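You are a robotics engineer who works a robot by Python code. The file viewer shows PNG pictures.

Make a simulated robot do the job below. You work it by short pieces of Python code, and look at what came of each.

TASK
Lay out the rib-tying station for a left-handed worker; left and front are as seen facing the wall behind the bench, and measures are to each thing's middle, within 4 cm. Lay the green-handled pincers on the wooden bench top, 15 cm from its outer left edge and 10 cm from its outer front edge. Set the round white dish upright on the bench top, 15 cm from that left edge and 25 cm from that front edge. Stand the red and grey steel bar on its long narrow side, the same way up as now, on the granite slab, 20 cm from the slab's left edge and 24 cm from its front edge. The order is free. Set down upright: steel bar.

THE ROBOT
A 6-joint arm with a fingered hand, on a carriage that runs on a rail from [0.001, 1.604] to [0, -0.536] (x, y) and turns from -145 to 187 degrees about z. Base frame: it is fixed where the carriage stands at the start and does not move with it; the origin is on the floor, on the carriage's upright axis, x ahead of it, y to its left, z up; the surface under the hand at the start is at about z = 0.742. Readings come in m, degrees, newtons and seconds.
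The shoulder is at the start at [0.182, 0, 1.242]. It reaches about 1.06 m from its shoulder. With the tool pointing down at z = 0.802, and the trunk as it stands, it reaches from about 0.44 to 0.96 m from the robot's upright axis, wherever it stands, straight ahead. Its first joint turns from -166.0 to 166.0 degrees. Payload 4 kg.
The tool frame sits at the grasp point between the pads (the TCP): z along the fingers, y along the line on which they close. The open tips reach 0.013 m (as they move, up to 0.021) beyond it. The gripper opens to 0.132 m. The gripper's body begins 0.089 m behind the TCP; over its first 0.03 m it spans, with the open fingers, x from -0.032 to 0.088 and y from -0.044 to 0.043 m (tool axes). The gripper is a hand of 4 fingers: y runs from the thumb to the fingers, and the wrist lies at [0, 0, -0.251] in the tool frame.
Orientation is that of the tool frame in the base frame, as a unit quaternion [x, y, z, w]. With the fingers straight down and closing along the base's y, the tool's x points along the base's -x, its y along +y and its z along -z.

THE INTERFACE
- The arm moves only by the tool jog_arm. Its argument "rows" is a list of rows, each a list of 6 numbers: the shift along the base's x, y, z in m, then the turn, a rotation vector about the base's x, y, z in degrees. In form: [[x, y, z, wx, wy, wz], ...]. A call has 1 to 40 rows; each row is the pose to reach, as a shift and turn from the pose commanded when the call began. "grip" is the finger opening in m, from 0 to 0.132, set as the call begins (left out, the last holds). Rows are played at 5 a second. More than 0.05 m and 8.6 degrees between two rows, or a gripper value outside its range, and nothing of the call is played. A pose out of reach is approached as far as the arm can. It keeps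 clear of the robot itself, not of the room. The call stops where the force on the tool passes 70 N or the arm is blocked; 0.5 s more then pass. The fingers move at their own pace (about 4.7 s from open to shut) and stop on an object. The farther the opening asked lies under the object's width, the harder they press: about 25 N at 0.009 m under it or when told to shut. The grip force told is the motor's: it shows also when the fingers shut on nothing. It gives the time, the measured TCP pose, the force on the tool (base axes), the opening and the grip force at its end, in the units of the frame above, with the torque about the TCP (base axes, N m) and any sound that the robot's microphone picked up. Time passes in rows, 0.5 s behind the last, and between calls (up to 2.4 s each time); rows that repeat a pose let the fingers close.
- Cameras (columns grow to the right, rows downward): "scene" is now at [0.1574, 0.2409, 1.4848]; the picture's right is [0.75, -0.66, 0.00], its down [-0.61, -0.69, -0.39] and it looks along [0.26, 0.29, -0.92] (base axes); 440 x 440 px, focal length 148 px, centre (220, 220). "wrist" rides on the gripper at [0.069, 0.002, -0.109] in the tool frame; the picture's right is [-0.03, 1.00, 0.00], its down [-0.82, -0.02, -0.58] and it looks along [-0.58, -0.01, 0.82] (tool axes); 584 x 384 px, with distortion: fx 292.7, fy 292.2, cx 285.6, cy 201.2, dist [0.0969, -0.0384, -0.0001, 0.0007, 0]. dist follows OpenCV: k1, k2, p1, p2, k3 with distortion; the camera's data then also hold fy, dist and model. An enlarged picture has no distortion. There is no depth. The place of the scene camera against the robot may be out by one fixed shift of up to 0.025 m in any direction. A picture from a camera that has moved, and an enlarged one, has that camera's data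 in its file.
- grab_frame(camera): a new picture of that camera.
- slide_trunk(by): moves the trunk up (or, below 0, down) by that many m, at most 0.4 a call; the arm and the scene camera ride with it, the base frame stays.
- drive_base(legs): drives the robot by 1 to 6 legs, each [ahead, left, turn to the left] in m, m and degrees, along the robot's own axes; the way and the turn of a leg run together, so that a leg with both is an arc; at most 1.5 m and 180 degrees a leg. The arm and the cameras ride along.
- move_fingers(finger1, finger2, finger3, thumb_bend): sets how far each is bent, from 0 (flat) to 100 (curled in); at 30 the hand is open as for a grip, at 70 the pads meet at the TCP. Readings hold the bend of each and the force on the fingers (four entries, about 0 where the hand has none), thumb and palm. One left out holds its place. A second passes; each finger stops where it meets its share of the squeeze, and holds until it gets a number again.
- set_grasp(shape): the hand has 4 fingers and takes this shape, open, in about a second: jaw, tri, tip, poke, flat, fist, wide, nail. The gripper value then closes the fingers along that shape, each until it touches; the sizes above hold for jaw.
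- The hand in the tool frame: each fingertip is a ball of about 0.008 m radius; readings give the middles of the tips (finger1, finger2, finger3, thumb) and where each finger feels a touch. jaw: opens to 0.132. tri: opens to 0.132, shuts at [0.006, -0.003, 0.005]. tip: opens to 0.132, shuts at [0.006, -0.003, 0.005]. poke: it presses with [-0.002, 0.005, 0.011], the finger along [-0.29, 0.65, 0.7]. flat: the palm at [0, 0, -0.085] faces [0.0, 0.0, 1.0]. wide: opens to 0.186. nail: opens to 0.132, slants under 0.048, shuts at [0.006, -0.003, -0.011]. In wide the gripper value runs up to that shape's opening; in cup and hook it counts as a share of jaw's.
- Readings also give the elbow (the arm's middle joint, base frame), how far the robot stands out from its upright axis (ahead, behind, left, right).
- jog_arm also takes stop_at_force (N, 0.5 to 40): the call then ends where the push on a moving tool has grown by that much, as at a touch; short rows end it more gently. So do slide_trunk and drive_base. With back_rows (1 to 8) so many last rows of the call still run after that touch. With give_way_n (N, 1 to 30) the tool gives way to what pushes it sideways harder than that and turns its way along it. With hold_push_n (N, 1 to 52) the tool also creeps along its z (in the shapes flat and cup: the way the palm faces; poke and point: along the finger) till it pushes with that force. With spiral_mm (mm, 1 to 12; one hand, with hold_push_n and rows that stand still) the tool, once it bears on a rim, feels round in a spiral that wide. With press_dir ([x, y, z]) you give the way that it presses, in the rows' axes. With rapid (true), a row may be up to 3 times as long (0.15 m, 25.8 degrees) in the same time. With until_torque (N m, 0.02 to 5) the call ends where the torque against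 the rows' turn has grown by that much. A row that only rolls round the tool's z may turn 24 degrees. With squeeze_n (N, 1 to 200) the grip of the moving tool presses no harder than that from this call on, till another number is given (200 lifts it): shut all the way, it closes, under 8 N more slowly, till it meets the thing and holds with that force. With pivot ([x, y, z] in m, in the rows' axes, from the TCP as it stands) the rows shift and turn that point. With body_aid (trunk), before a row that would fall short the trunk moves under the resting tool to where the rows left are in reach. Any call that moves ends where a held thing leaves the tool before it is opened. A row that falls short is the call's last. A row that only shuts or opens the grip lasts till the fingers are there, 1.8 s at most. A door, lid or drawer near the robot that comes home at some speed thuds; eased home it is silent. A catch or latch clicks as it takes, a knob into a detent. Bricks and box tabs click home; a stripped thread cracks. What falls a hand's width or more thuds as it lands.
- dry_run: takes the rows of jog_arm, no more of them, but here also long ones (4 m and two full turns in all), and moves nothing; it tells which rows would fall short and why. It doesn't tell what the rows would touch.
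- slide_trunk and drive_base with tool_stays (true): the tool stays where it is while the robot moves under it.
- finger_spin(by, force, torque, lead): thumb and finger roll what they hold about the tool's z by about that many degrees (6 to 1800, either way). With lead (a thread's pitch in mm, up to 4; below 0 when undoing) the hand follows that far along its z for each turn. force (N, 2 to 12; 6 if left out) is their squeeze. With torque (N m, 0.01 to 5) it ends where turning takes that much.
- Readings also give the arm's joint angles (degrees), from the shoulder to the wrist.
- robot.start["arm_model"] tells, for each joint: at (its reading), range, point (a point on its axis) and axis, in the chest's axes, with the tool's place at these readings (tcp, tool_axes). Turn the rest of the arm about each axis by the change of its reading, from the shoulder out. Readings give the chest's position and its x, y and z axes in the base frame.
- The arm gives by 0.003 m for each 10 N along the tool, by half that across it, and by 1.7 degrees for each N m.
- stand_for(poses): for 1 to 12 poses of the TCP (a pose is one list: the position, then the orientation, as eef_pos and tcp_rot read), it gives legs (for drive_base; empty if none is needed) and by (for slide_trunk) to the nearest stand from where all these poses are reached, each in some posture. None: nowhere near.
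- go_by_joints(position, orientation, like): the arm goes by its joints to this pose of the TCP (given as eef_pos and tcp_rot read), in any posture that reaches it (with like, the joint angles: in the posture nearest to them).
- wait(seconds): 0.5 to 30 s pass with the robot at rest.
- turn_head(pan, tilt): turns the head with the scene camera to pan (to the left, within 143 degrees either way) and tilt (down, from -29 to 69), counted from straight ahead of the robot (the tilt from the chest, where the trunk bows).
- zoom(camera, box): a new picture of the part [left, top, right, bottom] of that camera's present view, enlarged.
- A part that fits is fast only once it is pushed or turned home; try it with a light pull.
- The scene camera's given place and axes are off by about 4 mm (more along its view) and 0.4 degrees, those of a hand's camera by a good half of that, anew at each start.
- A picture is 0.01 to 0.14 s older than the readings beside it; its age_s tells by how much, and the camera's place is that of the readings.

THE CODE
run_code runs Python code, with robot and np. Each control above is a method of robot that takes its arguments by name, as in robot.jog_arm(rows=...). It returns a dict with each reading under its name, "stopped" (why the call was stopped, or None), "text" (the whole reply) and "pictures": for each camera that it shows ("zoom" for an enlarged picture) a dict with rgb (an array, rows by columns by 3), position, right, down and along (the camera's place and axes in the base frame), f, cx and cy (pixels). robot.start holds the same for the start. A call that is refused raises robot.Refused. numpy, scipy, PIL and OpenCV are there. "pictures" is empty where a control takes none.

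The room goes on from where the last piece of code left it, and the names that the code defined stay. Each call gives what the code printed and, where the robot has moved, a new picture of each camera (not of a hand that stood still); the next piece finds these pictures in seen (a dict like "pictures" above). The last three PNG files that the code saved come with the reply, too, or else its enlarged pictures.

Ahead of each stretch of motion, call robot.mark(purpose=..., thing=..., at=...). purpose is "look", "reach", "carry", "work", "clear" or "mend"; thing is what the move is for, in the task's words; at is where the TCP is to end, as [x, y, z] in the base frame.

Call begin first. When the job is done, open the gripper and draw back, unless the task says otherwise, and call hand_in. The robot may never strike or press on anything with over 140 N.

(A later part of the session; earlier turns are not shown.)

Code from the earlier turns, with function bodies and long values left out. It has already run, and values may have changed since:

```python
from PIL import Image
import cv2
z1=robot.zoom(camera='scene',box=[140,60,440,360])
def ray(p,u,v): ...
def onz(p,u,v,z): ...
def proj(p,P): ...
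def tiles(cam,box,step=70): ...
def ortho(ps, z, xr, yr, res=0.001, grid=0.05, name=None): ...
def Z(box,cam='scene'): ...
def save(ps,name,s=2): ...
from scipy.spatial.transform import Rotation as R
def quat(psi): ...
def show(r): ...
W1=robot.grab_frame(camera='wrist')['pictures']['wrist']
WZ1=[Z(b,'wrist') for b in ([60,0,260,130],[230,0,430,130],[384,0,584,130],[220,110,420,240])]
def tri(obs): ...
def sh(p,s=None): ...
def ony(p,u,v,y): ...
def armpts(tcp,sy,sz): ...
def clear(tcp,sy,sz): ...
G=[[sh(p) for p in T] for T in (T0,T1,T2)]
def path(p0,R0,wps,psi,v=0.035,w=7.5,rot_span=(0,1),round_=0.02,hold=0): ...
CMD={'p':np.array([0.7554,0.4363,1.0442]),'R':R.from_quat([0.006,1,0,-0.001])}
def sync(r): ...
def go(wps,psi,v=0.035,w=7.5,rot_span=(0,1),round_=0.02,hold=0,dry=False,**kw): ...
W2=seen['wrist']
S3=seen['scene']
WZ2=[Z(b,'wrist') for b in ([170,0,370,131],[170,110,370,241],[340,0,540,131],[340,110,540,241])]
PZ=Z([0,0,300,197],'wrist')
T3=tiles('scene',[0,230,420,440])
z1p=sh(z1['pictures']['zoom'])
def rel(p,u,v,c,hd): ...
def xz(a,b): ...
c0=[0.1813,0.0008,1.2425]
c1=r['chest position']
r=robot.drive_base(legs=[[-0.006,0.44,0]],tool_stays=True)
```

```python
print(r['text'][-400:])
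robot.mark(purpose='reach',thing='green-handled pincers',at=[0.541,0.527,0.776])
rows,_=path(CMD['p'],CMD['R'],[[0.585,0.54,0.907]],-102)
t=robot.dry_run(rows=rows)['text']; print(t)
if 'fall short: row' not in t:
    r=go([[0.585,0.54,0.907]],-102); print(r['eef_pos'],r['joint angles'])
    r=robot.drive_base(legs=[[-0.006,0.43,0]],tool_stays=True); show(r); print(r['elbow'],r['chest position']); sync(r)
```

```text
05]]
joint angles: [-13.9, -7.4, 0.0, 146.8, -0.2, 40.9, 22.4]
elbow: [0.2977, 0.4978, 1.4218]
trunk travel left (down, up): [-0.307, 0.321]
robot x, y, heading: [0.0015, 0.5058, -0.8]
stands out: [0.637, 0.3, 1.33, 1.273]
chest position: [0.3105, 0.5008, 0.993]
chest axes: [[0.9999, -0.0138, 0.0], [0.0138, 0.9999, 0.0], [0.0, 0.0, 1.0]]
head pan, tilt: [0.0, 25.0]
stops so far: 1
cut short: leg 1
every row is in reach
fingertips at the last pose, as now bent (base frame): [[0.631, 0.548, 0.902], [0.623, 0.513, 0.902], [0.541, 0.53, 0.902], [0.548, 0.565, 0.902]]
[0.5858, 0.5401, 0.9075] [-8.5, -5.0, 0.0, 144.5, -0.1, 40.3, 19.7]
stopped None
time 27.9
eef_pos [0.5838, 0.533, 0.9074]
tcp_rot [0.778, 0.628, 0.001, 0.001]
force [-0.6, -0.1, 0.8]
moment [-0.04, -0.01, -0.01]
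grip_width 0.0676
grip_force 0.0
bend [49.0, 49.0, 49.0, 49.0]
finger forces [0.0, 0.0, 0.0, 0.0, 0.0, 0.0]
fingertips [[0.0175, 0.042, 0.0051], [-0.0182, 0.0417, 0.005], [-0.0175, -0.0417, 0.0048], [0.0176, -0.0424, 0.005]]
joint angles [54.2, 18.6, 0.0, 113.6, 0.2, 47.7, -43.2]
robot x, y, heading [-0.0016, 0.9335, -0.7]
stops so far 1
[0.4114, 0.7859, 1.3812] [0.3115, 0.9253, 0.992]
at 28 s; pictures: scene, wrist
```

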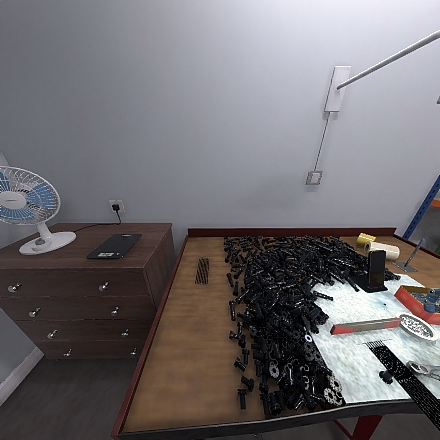

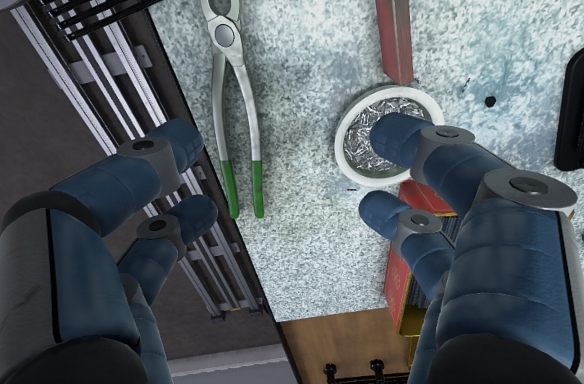

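```python
W3=seen['wrist']; S4=seen['scene']
print({a:b for a,b in W3.items() if a!='rgb'});print({a:b for a,b in S4.items() if a!='rgb'})
WZ3=[Z(b,'wrist') for b in ([140,0,340,131],[140,110,340,241],[310,0,510,131],[310,70,510,201])]
T4=tiles('scene',[90,230,440,440])
A=ortho([W3]+WZ3,0.772,(0.46,0.76),(0.36,0.64),res=0.0004,grid=0.02)
B=ortho([W2]+WZ2,0.772,(0.46,0.76),(0.36,0.64),res=0.0004,grid=0.02)
Image.fromarray(np.hstack([A,B])).save('a.png')
ortho([sh(p) for p in T4],0.742,(0.40,1.05),(0.4,1.6),res=0.0008,grid=0.05,name='b.png');
save([WZ3[3]],'c.png')
```

```text
{'position': array([0.6009, 0.6004, 1.0162]), 'right': array([ 0.9719, -0.2354,  0.0014]), 'down': array([-0.193 , -0.7935,  0.5772]), 'along': array([-0.1348, -0.5613, -0.8165]), 'f': 292.7, 'cx': 285.6, 'cy': 201.2, 'fy': 292.2, 'dist': array([ 0.0969, -0.0384, -0.0001,  0.0007,  0.    ]), 'model': 'radial', 'age_s': 0.019}
{'position': array([0.3611, 1.1151, 1.3059]), 'right': array([-0.0182, -0.9998,  0.    ]), 'down': array([-0.4229,  0.0077, -0.9061]), 'along': array([ 0.906 , -0.0165, -0.423 ]), 'f': 148.4, 'cx': 220.0, 'cy': 220.0, 'age_s': 0.035}
at 28 s; pictures: a.png, b.png, c.png
```

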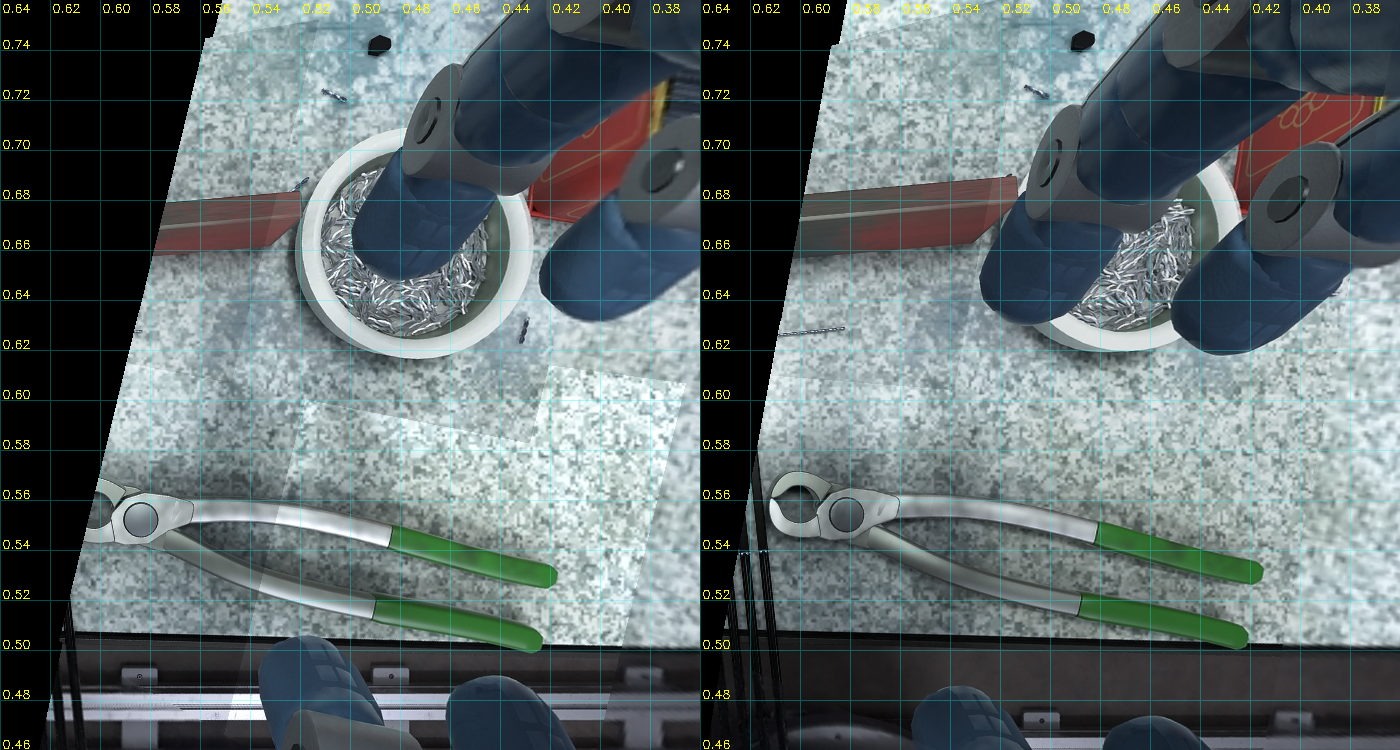

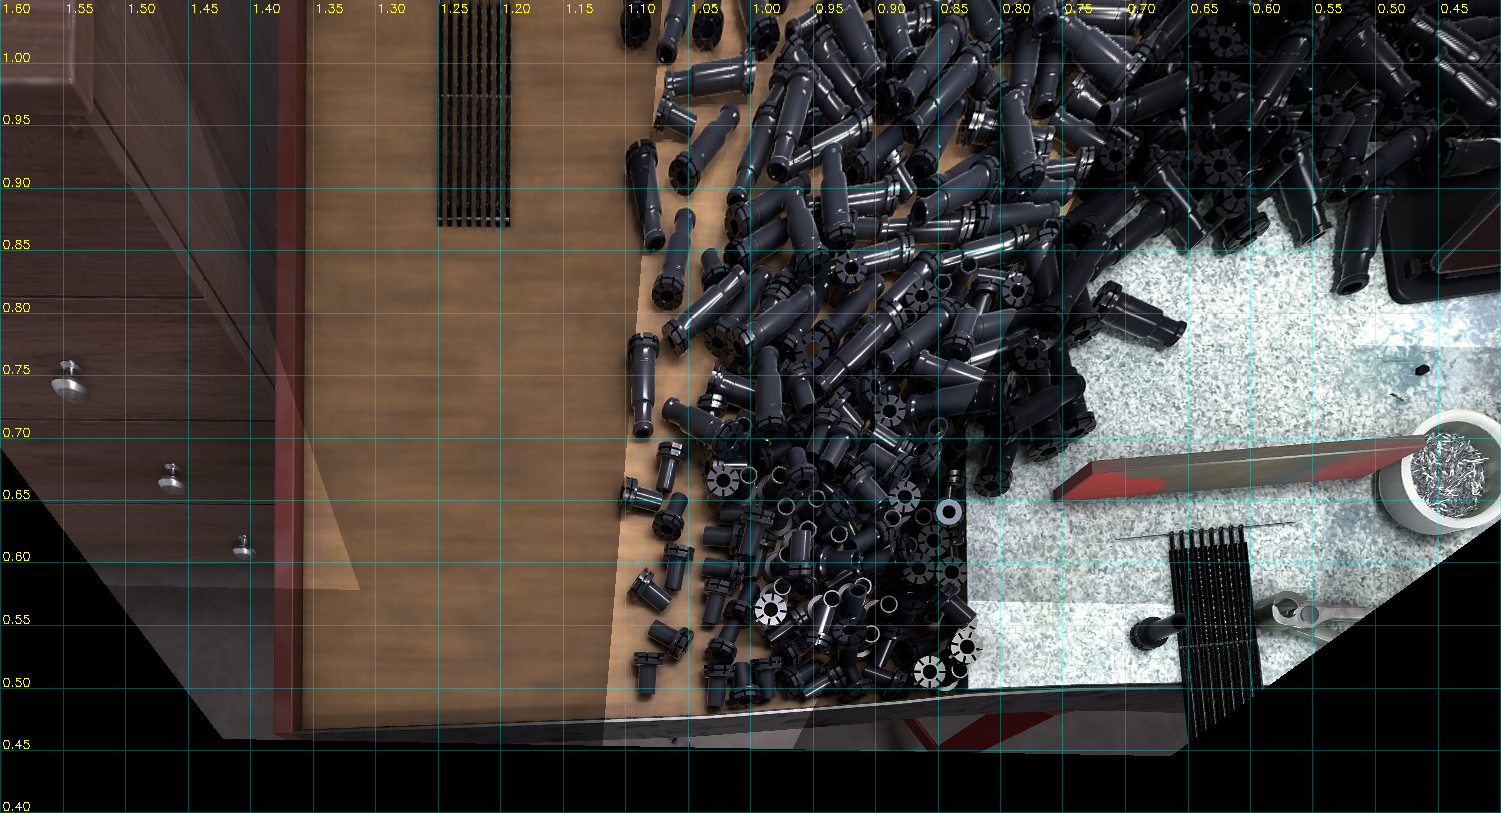

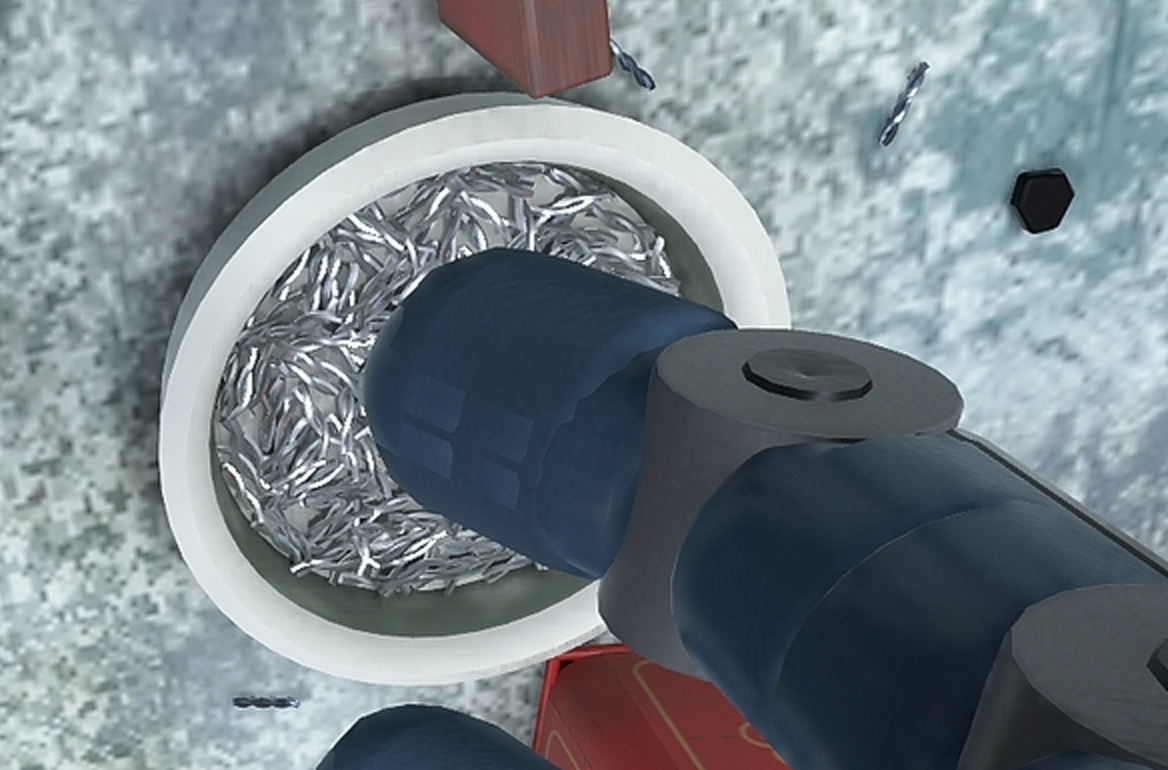

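```python
robot.mark(purpose='reach',thing='green-handled pincers',at=[0.540,0.528,0.775])
r=go([[0.542,0.528,0.84],[0.540,0.528,0.80]],-102.1,grip=0.054); show(r)
W4=r['pictures']['wrist']
def tipsW(r): return np.array(r['eef_pos'])+R.from_quat(r['tcp_rot']).apply(r['fingertips'])
def overlay(p,r,z,name,s=2):
    im=cv2.resize(p['rgb'],None,fx=s,fy=s,interpolation=cv2.INTER_CUBIC)
    for P in tipsW(r):
        for zz,col in ((P[2],(255,255,0)),(z,(255,0,0))):
            uv,zc=proj(p,[P[0],P[1],zz]); cv2.circle(im,tuple(int(x) for x in uv*s),int(s*0.008*p['f']/zc),col,1)
    Image.fromarray(im).save(name)
overlay(W4,r,0.768,'a.png')
ortho([W4],0.772,(0.46,0.76),(0.36,0.64),res=0.0004,grid=0.02,name='b.png');
```

```text
stopped None
time 29.3
eef_pos [0.5391, 0.5264, 0.7998]
tcp_rot [0.778, 0.628, 0.001, 0.0]
force [-1.0, 0.6, -0.2]
moment [0.01, -0.01, -0.02]
grip_width 0.0538
grip_force 0.1
bend [54.0, 54.0, 54.0, 53.0]
finger forces [0.0, 0.0, 0.0, 0.1, 0.0, 0.0]
fingertips [[0.0182, 0.0337, 0.0049], [-0.0181, 0.0339, 0.0041], [-0.0179, -0.034, 0.0047], [0.0181, -0.0349, 0.0053]]
joint angles [59.3, 27.2, 0.0, 121.5, 0.2, 31.3, -48.4]
robot x, y, heading [-0.0016, 0.9334, -0.7]
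joints allow a turn about the tool's z of [220.0, -120.0]
stops so far 1
Traceback (most recent call last):
  File "code16", line 4, in <module>
    W4=r['pictures']['wrist']
       ~~~~~~~~~~~~~^^^^^^^^^
KeyError: 'wrist'
at 29 s; pictures: scene, wrist
```

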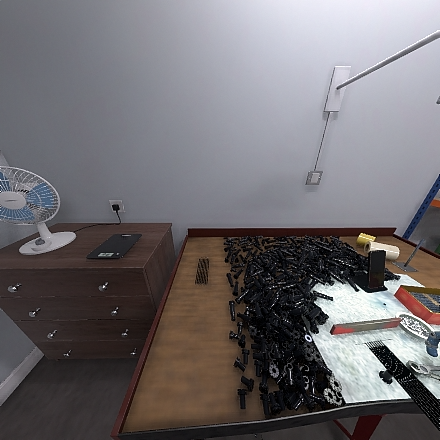

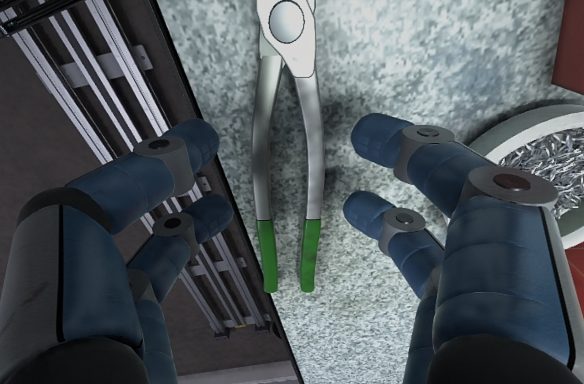

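```python
W4=seen['wrist']
def tipsW(r): return np.array(r['eef_pos'])+R.from_quat(r['tcp_rot']).apply(r['fingertips'])
def overlay(p,r,z,name,s=2):
    im=cv2.resize(p['rgb'],None,fx=s,fy=s,interpolation=cv2.INTER_CUBIC)
    for P in tipsW(r):
        for zz,col in ((P[2],(255,255,0)),(z,(255,0,0))):
            uv,zc=proj(p,[P[0],P[1],zz]); cv2.circle(im,tuple(int(x) for x in uv*s),int(s*0.008*p['f']/zc),col,1)
    Image.fromarray(im).save(name)
overlay(W4,r,0.768,'a.png')
WZ4=[Z(b,'wrist') for b in ([190,0,390,131],[190,110,390,241],[190,200,390,331],[340,0,540,131])]
A=ortho([W4]+WZ4,0.772,(0.46,0.76),(0.36,0.64),res=0.0004,grid=0.02)
B=ortho([W3]+WZ3,0.772,(0.46,0.76),(0.36,0.64),res=0.0004,grid=0.02)
Image.fromarray(np.hstack([A,B])).save('b.png')
for z in np.arange(0.750,0.772,0.002):
    a_=cv2.cvtColor(ortho([W4]+WZ4,z,(0.572,0.635),(0.525,0.57),res=0.0003,grid=0),cv2.COLOR_RGB2GRAY).astype(np.float32)
    b_=cv2.cvtColor(ortho([W3]+WZ3,z,(0.572,0.635),(0.525,0.57),res=0.0003,grid=0),cv2.COLOR_RGB2GRAY).astype(np.float32)
    a_-=cv2.GaussianBlur(a_,(0,0),8); b_-=cv2.GaussianBlur(b_,(0,0),8)
    print(round(z,3),np.round(np.array(cv2.phaseCorrelate(a_,b_)[0])*0.3,2),round(float(np.corrcoef(a_.ravel(),b_.ravel())[0,1]),2))
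```

```text
0.75 [-16.37  20.42] 0.01
0.752 [-16.24  19.25] -0.01
0.754 [-1.66  3.1 ] -0.05
0.756 [-1.54  2.41] -0.08
0.758 [-1.29  1.8 ] -0.04
0.76 [-1.16  1.17] 0.08
0.762 [-0.91  0.51] 0.32
0.764 [-0.63 -0.08] 0.51
0.766 [-0.47 -0.78] 0.39
0.768 [-0.24 -1.42] 0.15
0.77 [-0.02 -2.06] 0.02
0.772 [ 0.12 -2.5 ] -0.03
at 29 s; pictures: a.png, b.png
```

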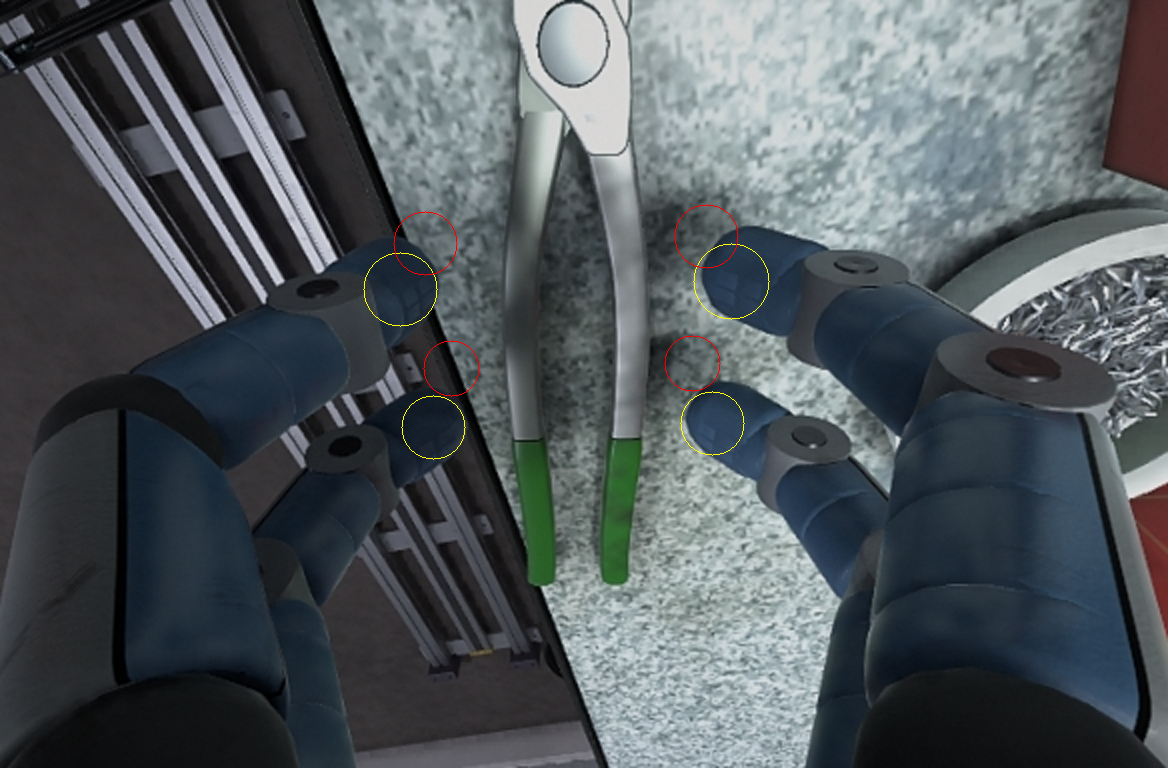

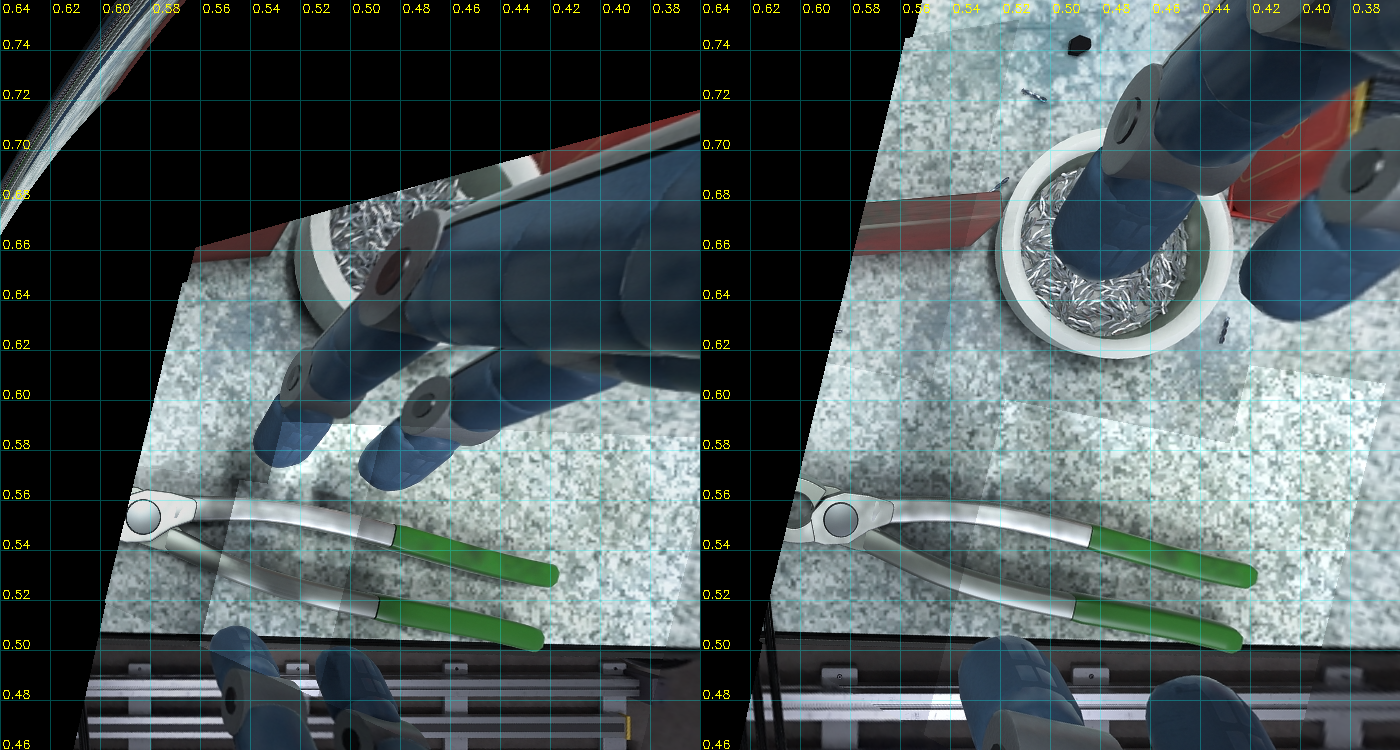

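```python
robot.mark(purpose='reach',thing='green-handled pincers',at=[0.542,0.529,0.776])
rows=[[0.002*min(1,(i+1)/3),0.001*min(1,(i+1)/3),dz,0,0,0] for i,dz in enumerate([-0.005,-0.010,-0.015,-0.018,-0.020,-0.0215,-0.023,-0.0245,-0.026,-0.0275,-0.029])]
r=robot.jog_arm(rows=rows,stop_at_force=3); show(r)
```

```text
stopped stopped in row 11: the force on the tool changed by as much as was asked; the commanded pose now lies on the row's line, as far along as the tool got
time 31.9
eef_pos [0.5433, 0.5285, 0.7741]
tcp_rot [0.778, 0.628, 0.001, 0.001]
force [0.4, -0.6, 0.5]
moment [-0.03, 0.01, -0.01]
grip_width 0.054
grip_force 0.0
bend [54.0, 54.0, 54.0, 53.0]
finger forces [0.0, 0.1, 0.3, 0.1, 0.0, 0.0]
fingertips [[0.0175, 0.0347, 0.005], [-0.0178, 0.0354, 0.0051], [-0.017, -0.0344, 0.0044], [0.0181, -0.0349, 0.0053]]
joint angles [58.8, 30.1, 0.0, 121.9, 0.2, 27.9, -47.9]
robot x, y, heading [-0.0016, 0.9333, -0.7]
touch [None, None, [-0.0188, -0.035, 0.0146], None]
joints allow a turn about the tool's z of [220.0, -120.0]
stops so far 1
stopped in row 11 the force on the tool changed by as much as was asked; the commanded pose now lies on the row's line, as far along as the tool got
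at 32 s; pictures: scene, wrist
```

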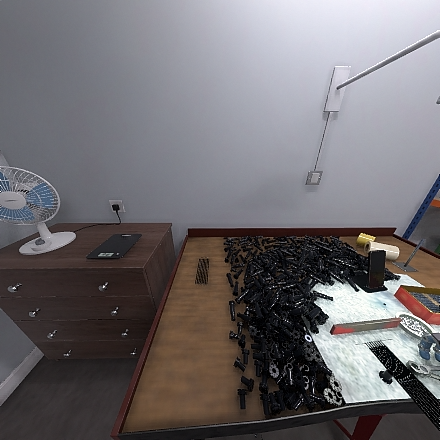

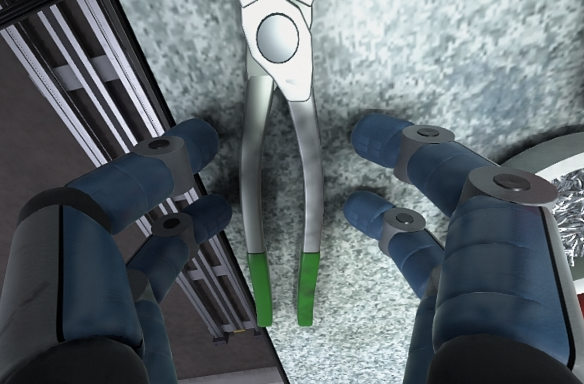

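```python
r=robot.jog_arm(rows=[[-0.0005,0,0.0007,0,0,0]]*7,grip=0.0,squeeze_n=22); show(r)
```

```text
stopped None
time 34.6
eef_pos [0.5433, 0.5285, 0.7746]
tcp_rot [0.778, 0.628, 0.001, 0.001]
force [-0.8, 0.0, -0.6]
moment [-0.04, 0.04, 0.02]
grip_width 0.0293
grip_force 21.6
bend [63.0, 61.0, 60.0, 62.0]
finger forces [19.2, 20.0, 18.9, 0.0, 20.1, 0.0]
fingertips [[0.0176, 0.0207, 0.0051], [-0.018, 0.0231, 0.0046], [-0.0181, -0.0259, 0.004], [0.0187, -0.021, 0.0052]]
joint angles [58.8, 30.0, 0.0, 121.9, 0.3, 28.0, -47.9]
robot x, y, heading [-0.0016, 0.9333, -0.7]
mean force [0.02, 0.14, -0.02]
touch [[0.0181, 0.0143, 0.0051], [-0.0192, 0.0183, 0.0041], [-0.0183, -0.0218, 0.0036], [0.018, -0.0155, 0.0054]]
joints allow a turn about the tool's z of [220.0, -120.0]
stops so far 1
at 35 s; pictures: scene, wrist
```

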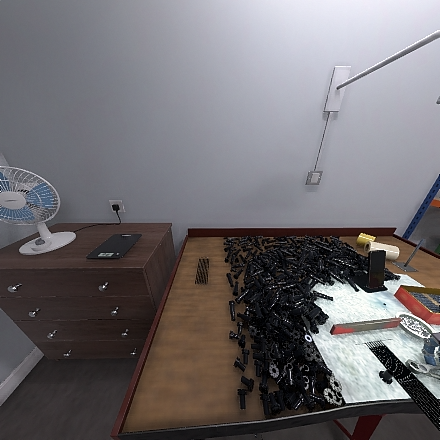

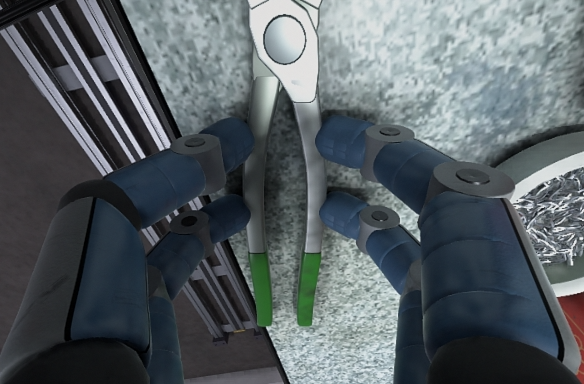

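```python
sync(r)
robot.mark(purpose='carry',thing='green-handled pincers',at=[0.573,1.238,0.757])
r=go([[0.545,0.527,0.85]],-102.1,v=0.025,hold=2); show(r)
PW=[[0.56,0.56,0.885],[0.635,0.78,0.895],[0.645,0.93,0.895],[0.63,1.08,0.89],[0.573,1.238,0.86],[0.573,1.238,0.81]]
go(PW,-90,dry=True)
```

```text
stopped None
time 36.1
eef_pos [0.5436, 0.5276, 0.8503]
tcp_rot [0.778, 0.628, -0.002, -0.002]
force [0.1, -0.1, -1.5]
moment [-0.01, -0.04, 0.0]
grip_width 0.0293
grip_force 22.2
bend [63.0, 61.0, 60.0, 62.0]
finger forces [19.4, 19.8, 19.0, 0.1, 20.3, 0.0]
fingertips [[0.0176, 0.0207, 0.0051], [-0.018, 0.0231, 0.0046], [-0.0181, -0.0259, 0.004], [0.0187, -0.021, 0.0052]]
joint angles [58.6, 22.0, 0.0, 119.4, -0.4, 38.7, -47.2]
robot x, y, heading [-0.0016, 0.9333, -0.7]
mean force [-0.19, -0.07, -1.8]
touch [[0.0183, 0.0145, 0.0043], [-0.0189, 0.0175, 0.0052], [-0.0178, -0.0205, 0.0043], [0.0177, -0.0156, 0.0055]]
joints allow a turn about the tool's z of [220.0, -120.0]
stops so far 1
32 every row is in reach
fingertips at the last pose, as now bent (base frame): [[0.592, 1.256, 0.806], [0.595, 1.22, 0.806], [0.546, 1.22, 0.807], [0.551, 1.257, 0.806]]
at 36 s; pictures: scene, wrist
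```

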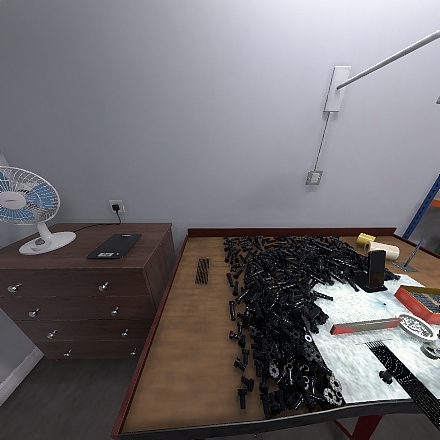

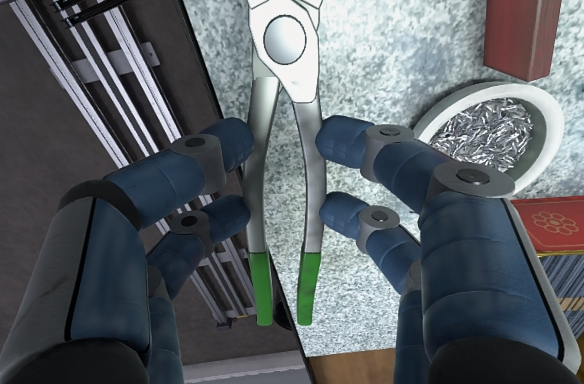

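```python
W5=seen['wrist']; WZ5=[Z(b,'wrist') for b in ([384,60,584,191],[384,0,584,131],[384,170,584,301])]
robot.mark(purpose='carry',thing='green-handled pincers',at=[0.573,1.238,0.757])
PW[-1]=[0.573,1.238,0.795]
r=go(PW,-90,round_=0.025); show(r)
save([WZ5[0]],'a.png')
```

```text
stopped None
time 42.8
eef_pos [0.5723, 1.2386, 0.7942]
tcp_rot [0.707, 0.707, -0.001, -0.002]
force [-0.1, -1.1, -1.8]
moment [0.03, 0.02, -0.02]
grip_width 0.0293
grip_force 22.4
bend [63.0, 61.0, 60.0, 62.0]
finger forces [19.1, 20.5, 18.5, 0.0, 21.8, 0.0]
fingertips [[0.0181, 0.0195, 0.0047], [-0.018, 0.0231, 0.0046], [-0.0181, -0.0259, 0.004], [0.018, -0.0216, 0.0057]]
joint angles [-51.1, 23.4, 0.0, 130.3, 0.6, 26.4, 49.5]
robot x, y, heading [-0.0016, 0.9334, -0.7]
touch [[0.018, 0.0146, 0.0051], [-0.019, 0.018, 0.0056], [-0.018, -0.0213, 0.0043], [0.0174, -0.0158, 0.0045]]
joints allow a turn about the tool's z of [120.0, -220.0]
stops so far 1
at 43 s; pictures: scene, wrist, a.png
```

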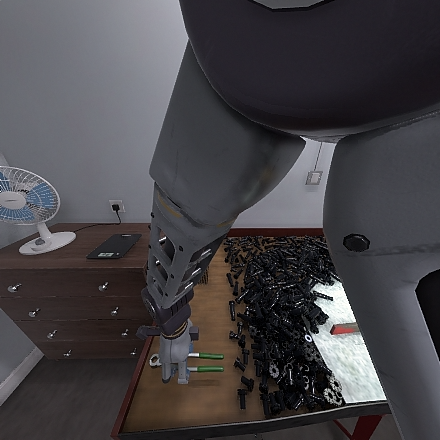

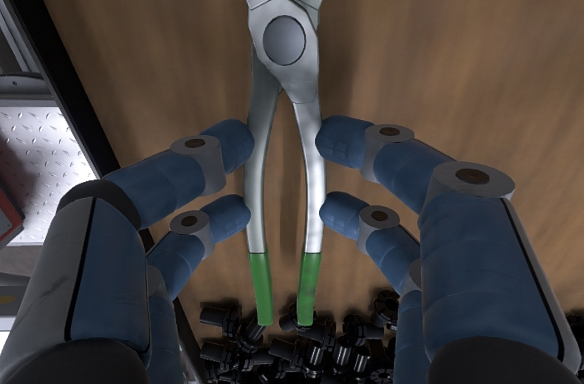

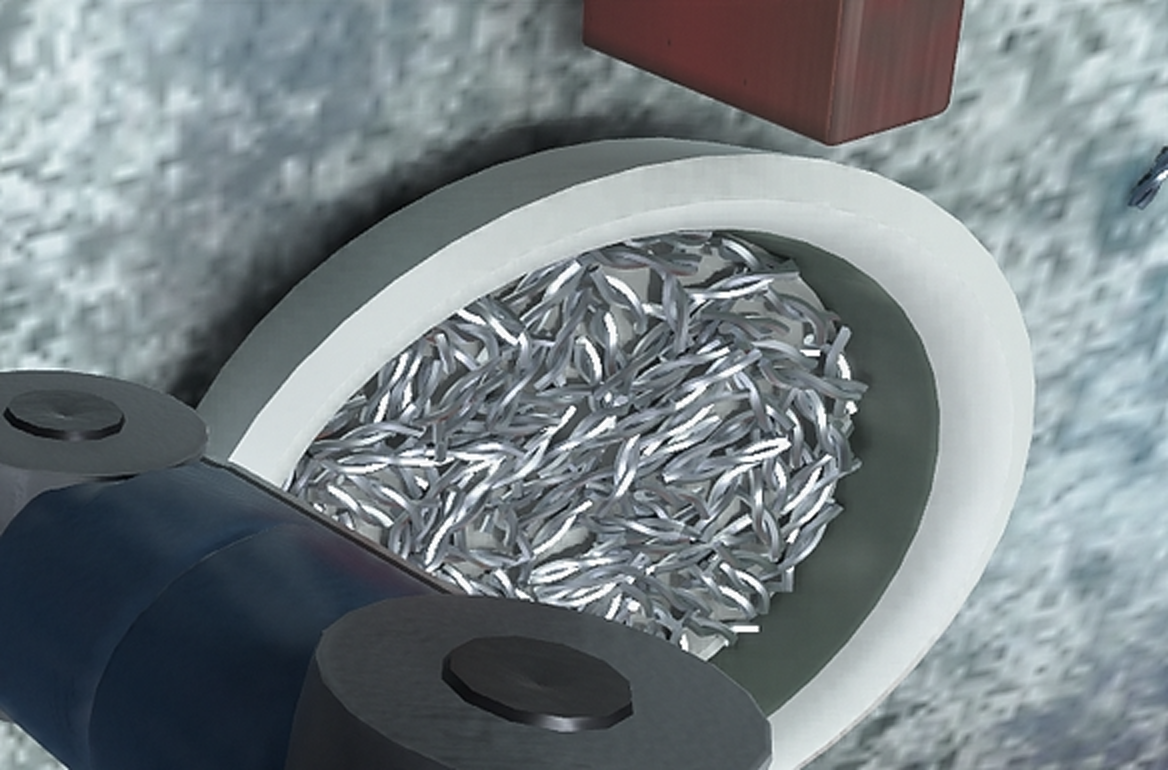

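```python
W6=seen['wrist']
T5=tiles('scene',[105,320,265,440])
A=ortho([W6],0.742,(0.42,0.72),(1.04,1.40),res=0.0005,grid=0.02)
B=ortho([sh(p) for p in T5],0.79,(0.42,0.72),(1.04,1.40),res=0.0005,grid=0.02)
Image.fromarray(np.hstack([A,B])).save('a.png')
```

```text
at 43 s; pictures: a.png
```

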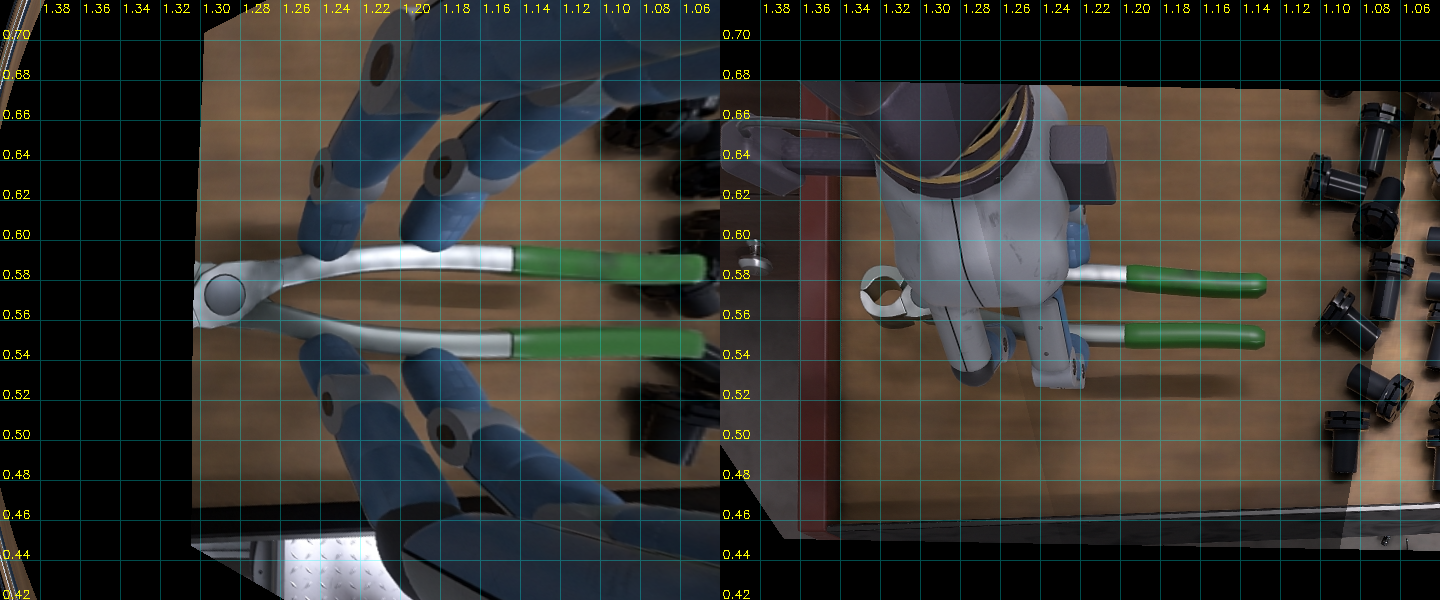

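```python
robot.mark(purpose='carry',thing='green-handled pincers',at=[0.573,1.238,0.757])
rows=[[0,0,dz,0,0,0] for dz in [-0.005,-0.010,-0.015,-0.020,-0.025,-0.029,-0.032,-0.034,-0.036,-0.038,-0.040,-0.042,-0.044,-0.046,-0.048]]
r=robot.jog_arm(rows=rows,stop_at_force=3.5); show(r); sync(r)
```

```text
stopped stopped in row 13: the force on the tool changed by as much as was asked; the commanded pose now lies on the row's line, as far along as the tool got
time 45.9
eef_pos [0.573, 1.2381, 0.7564]
tcp_rot [0.707, 0.707, -0.001, -0.002]
force [-0.6, 0.8, -1.8]
moment [0.0, -0.01, 0.0]
grip_width 0.0293
grip_force 22.4
bend [63.0, 61.0, 60.0, 62.0]
finger forces [19.0, 20.6, 18.7, 0.1, 21.8, 0.1]
fingertips [[0.0181, 0.0195, 0.0047], [-0.018, 0.0231, 0.0046], [-0.0181, -0.0259, 0.004], [0.018, -0.0216, 0.0057]]
joint angles [-51.1, 28.4, 0.0, 130.9, 0.6, 20.7, 49.5]
robot x, y, heading [-0.0016, 0.9334, -0.7]
touch [[0.0174, 0.0144, 0.0062], [-0.0196, 0.0172, 0.0047], [-0.0183, -0.0211, 0.004], [0.0177, -0.0161, 0.0055]]
joints allow a turn about the tool's z of [120.0, -220.0]
stops so far 1
stopped in row 13 the force on the tool changed by as much as was asked; the commanded pose now lies on the row's line, as far along as the tool got
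at 46 s; pictures: scene, wrist
```

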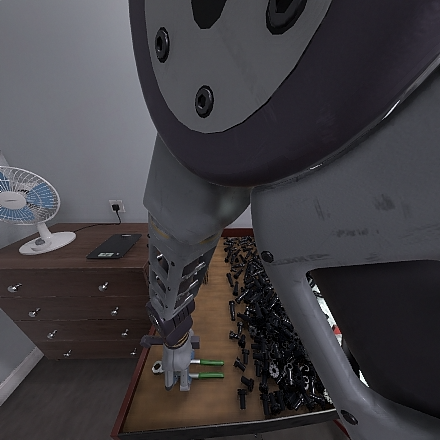

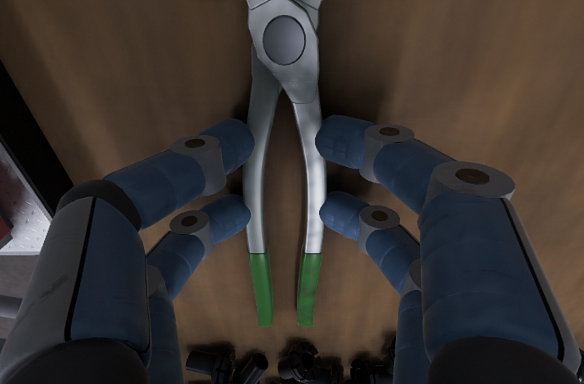

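```python
from scipy.optimize import least_squares
pts3=[(166,450),(175,385),(215,300),(290,210),(380,140),(480,105),(640,122),(720,175),(775,250),(790,320),(200,570),(260,640),(340,677),(420,686),(500,675)]
pts5=[(232,458),(300,370),(400,280),(500,220),(600,175),(700,154),(800,158),(900,182),(980,240),(1025,320),(1034,400),(1020,490),(975,590),(900,680),(820,750)]
def res(q):
    out=[]
    for p,pts in ((WZ3[3],pts3),(WZ5[0],pts5)):
        for u,v in pts:
            P=onz(p,u/2,v/2,q[2]); out.append(np.hypot(P[0]-q[0],P[1]-q[1])-q[3])
    return out
s=least_squares(res,[0.66,0.48,0.785,0.044]); print(s.x.round(4),np.abs(s.fun).max())
print('bar right end top corners',tri([(WZ3[3],532/2,96/2),(WZ5[0],833/2,145/2)]),tri([(WZ3[3],611/2,75/2),(WZ5[0],948/2,108/2)]),'bottom',tri([(WZ3[3],440/2,20/2),(WZ5[0],584/2,44/2)]))
A=ortho(G[0],0.83,(0.58,0.86),(0.3,0.6),res=0.0005,grid=0.02)
B=ortho(G[1],0.83,(0.58,0.86),(0.3,0.6),res=0.0005,grid=0.02)
C=ortho([W1]+WZ1,0.83,(0.58,0.86),(0.3,0.6),res=0.0005,grid=0.02)
Image.fromarray(np.hstack([A,B,C])).save('a.png')
```

```text
[0.6605 0.4791 0.7841 0.0438] 0.0010854552801833617
bar right end top corners (array([0.6632, 0.5304, 0.806 ]), [0.0004, 0.0004]) (array([0.6724, 0.5306, 0.8051]), [0.0001, 0.0001]) bottom (array([0.6633, 0.53  , 0.7657]), [0.0003, 0.0003])
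at 46 s; pictures: a.png
```

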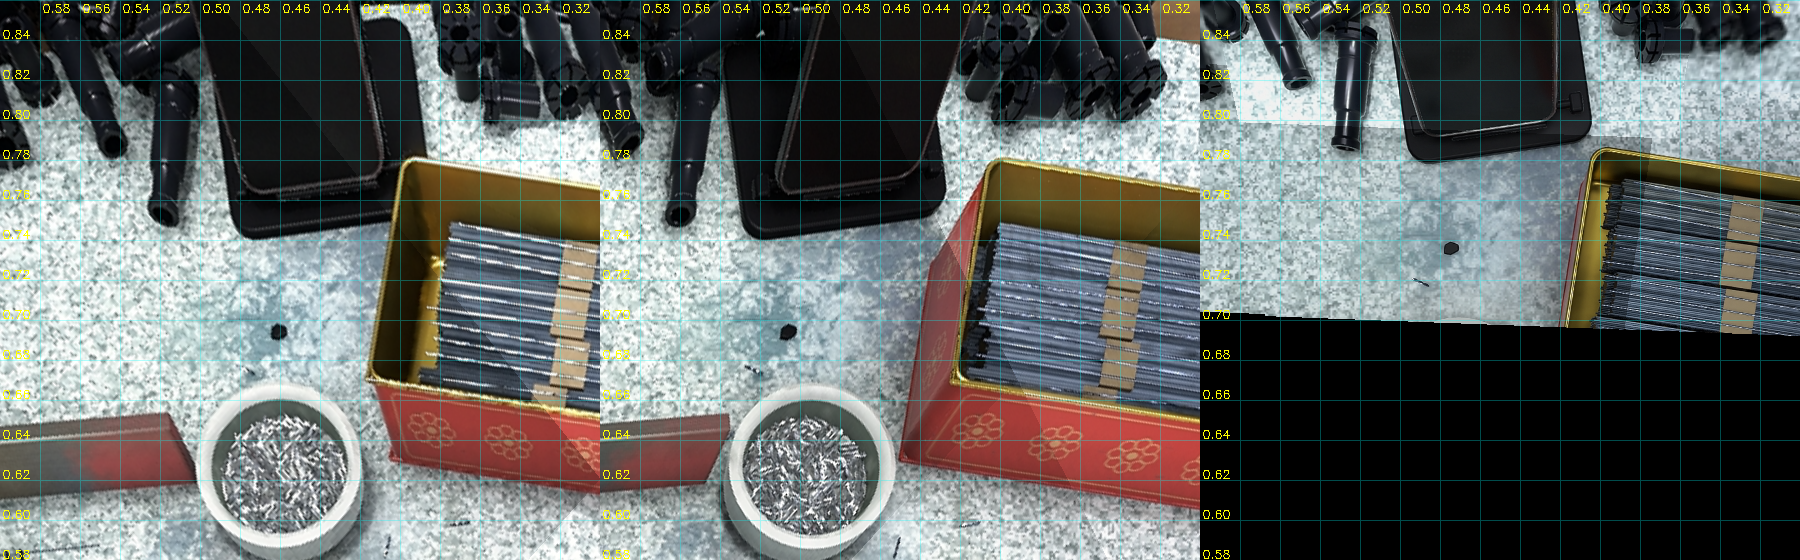

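```python
robot.mark(purpose='clear',thing='green-handled pincers',at=[0.574,1.238,0.80])
r=robot.jog_arm(rows=[[0,0,0,0,0,0],[0,0,0.004,0,0,0],[0,0,0.016,0,0,0],[0,0,0.034,0,0,0],[0.001,0,0.05,0,0,0]],grip=0.056); print(r['stopped'],r['time'],r['eef_pos'],r['grip_width'],r['force']); sync(r)
robot.mark(purpose='reach',thing='round white dish',at=[0.6605,0.479,0.778])
DW=[[0.59,1.20,0.87],[0.645,1.05,0.885],[0.66,0.9,0.885],[0.66,0.51,0.885],[0.6605,0.480,0.86],[0.6605,0.479,0.825]]
rows,_=path(CMD['p'],CMD['R'],DW,-90); t=robot.dry_run(rows=rows)['text']; print(t)
if 'every row' in t and r['grip_force']<2:
    r=go(DW,-90,grip=0.102); show(r)
```

```text
None 48.3 [0.5717, 1.2384, 0.8066] 0.0566 [0.6, -0.2, -0.8]
every row is in reach
fingertips at the last pose, as now bent (base frame): [[0.698, 0.497, 0.82], [0.698, 0.461, 0.82], [0.625, 0.461, 0.82], [0.626, 0.497, 0.82]]
stopped None
time 55.3
eef_pos [0.6632, 0.4777, 0.8274]
tcp_rot [0.707, 0.708, -0.002, 0.0]
force [-0.1, -0.3, -0.3]
moment [0.0, -0.01, 0.0]
grip_width 0.0993
grip_force 0.2
bend [39.0, 39.0, 39.0, 41.0]
finger forces [0.0, 0.0, 0.1, 0.0, 0.0, 0.1]
fingertips [[0.018, 0.0584, 0.0053], [-0.0179, 0.0589, 0.0057], [-0.0173, -0.0584, 0.0055], [0.0181, -0.0595, 0.0053]]
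joint angles [50.8, 35.0, 0.0, 100.3, -0.2, 44.7, -51.8]
robot x, y, heading [-0.0016, 0.9333, -0.7]
joints allow a turn about the tool's z of [220.0, -120.0]
stops so far 1
at 55 s; pictures: scene, wrist
```

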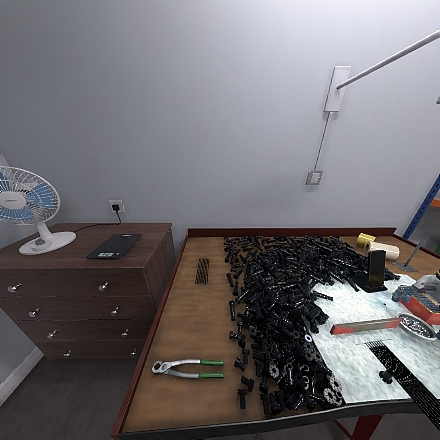

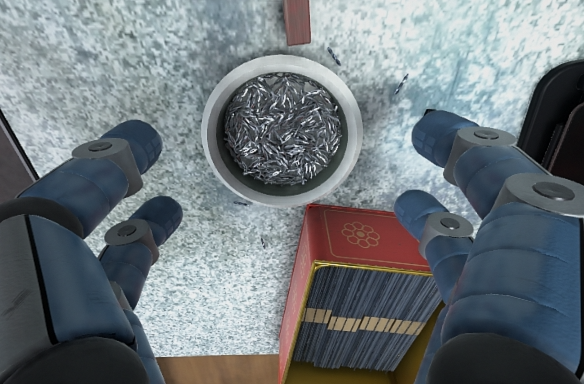

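```python
W7=seen['wrist']; print(W7['position'],W7['age_s'])
overlay(W7,r,0.773,'a.png')
A=ortho([W7],0.783,(0.56,0.78),(0.38,0.56),res=0.0003,grid=0.02)
T6=tiles('scene',[105,320,265,440])
B=ortho([sh(p) for p in T6],0.75,(0.44,0.44+0.22/0.6),(1.06,1.40),res=0.0005,grid=0.02)
n=min(len(A),len(B)); Image.fromarray(np.hstack([A[:n],B[:n]])).save('b.png')
pts=[(201,130),(363,130),(283,54),(283,207)]
print([onz(W7,u,v,0.783).round(4) for u,v in pts])
```

```text
[0.6648 0.5475 0.9362] 0.03
[array([0.6172, 0.4874, 0.783 ]), array([0.7049, 0.4853, 0.783 ]), array([0.6627, 0.5231, 0.783 ]), array([0.66  , 0.4344, 0.783 ])]
at 55 s; pictures: a.png, b.png
```

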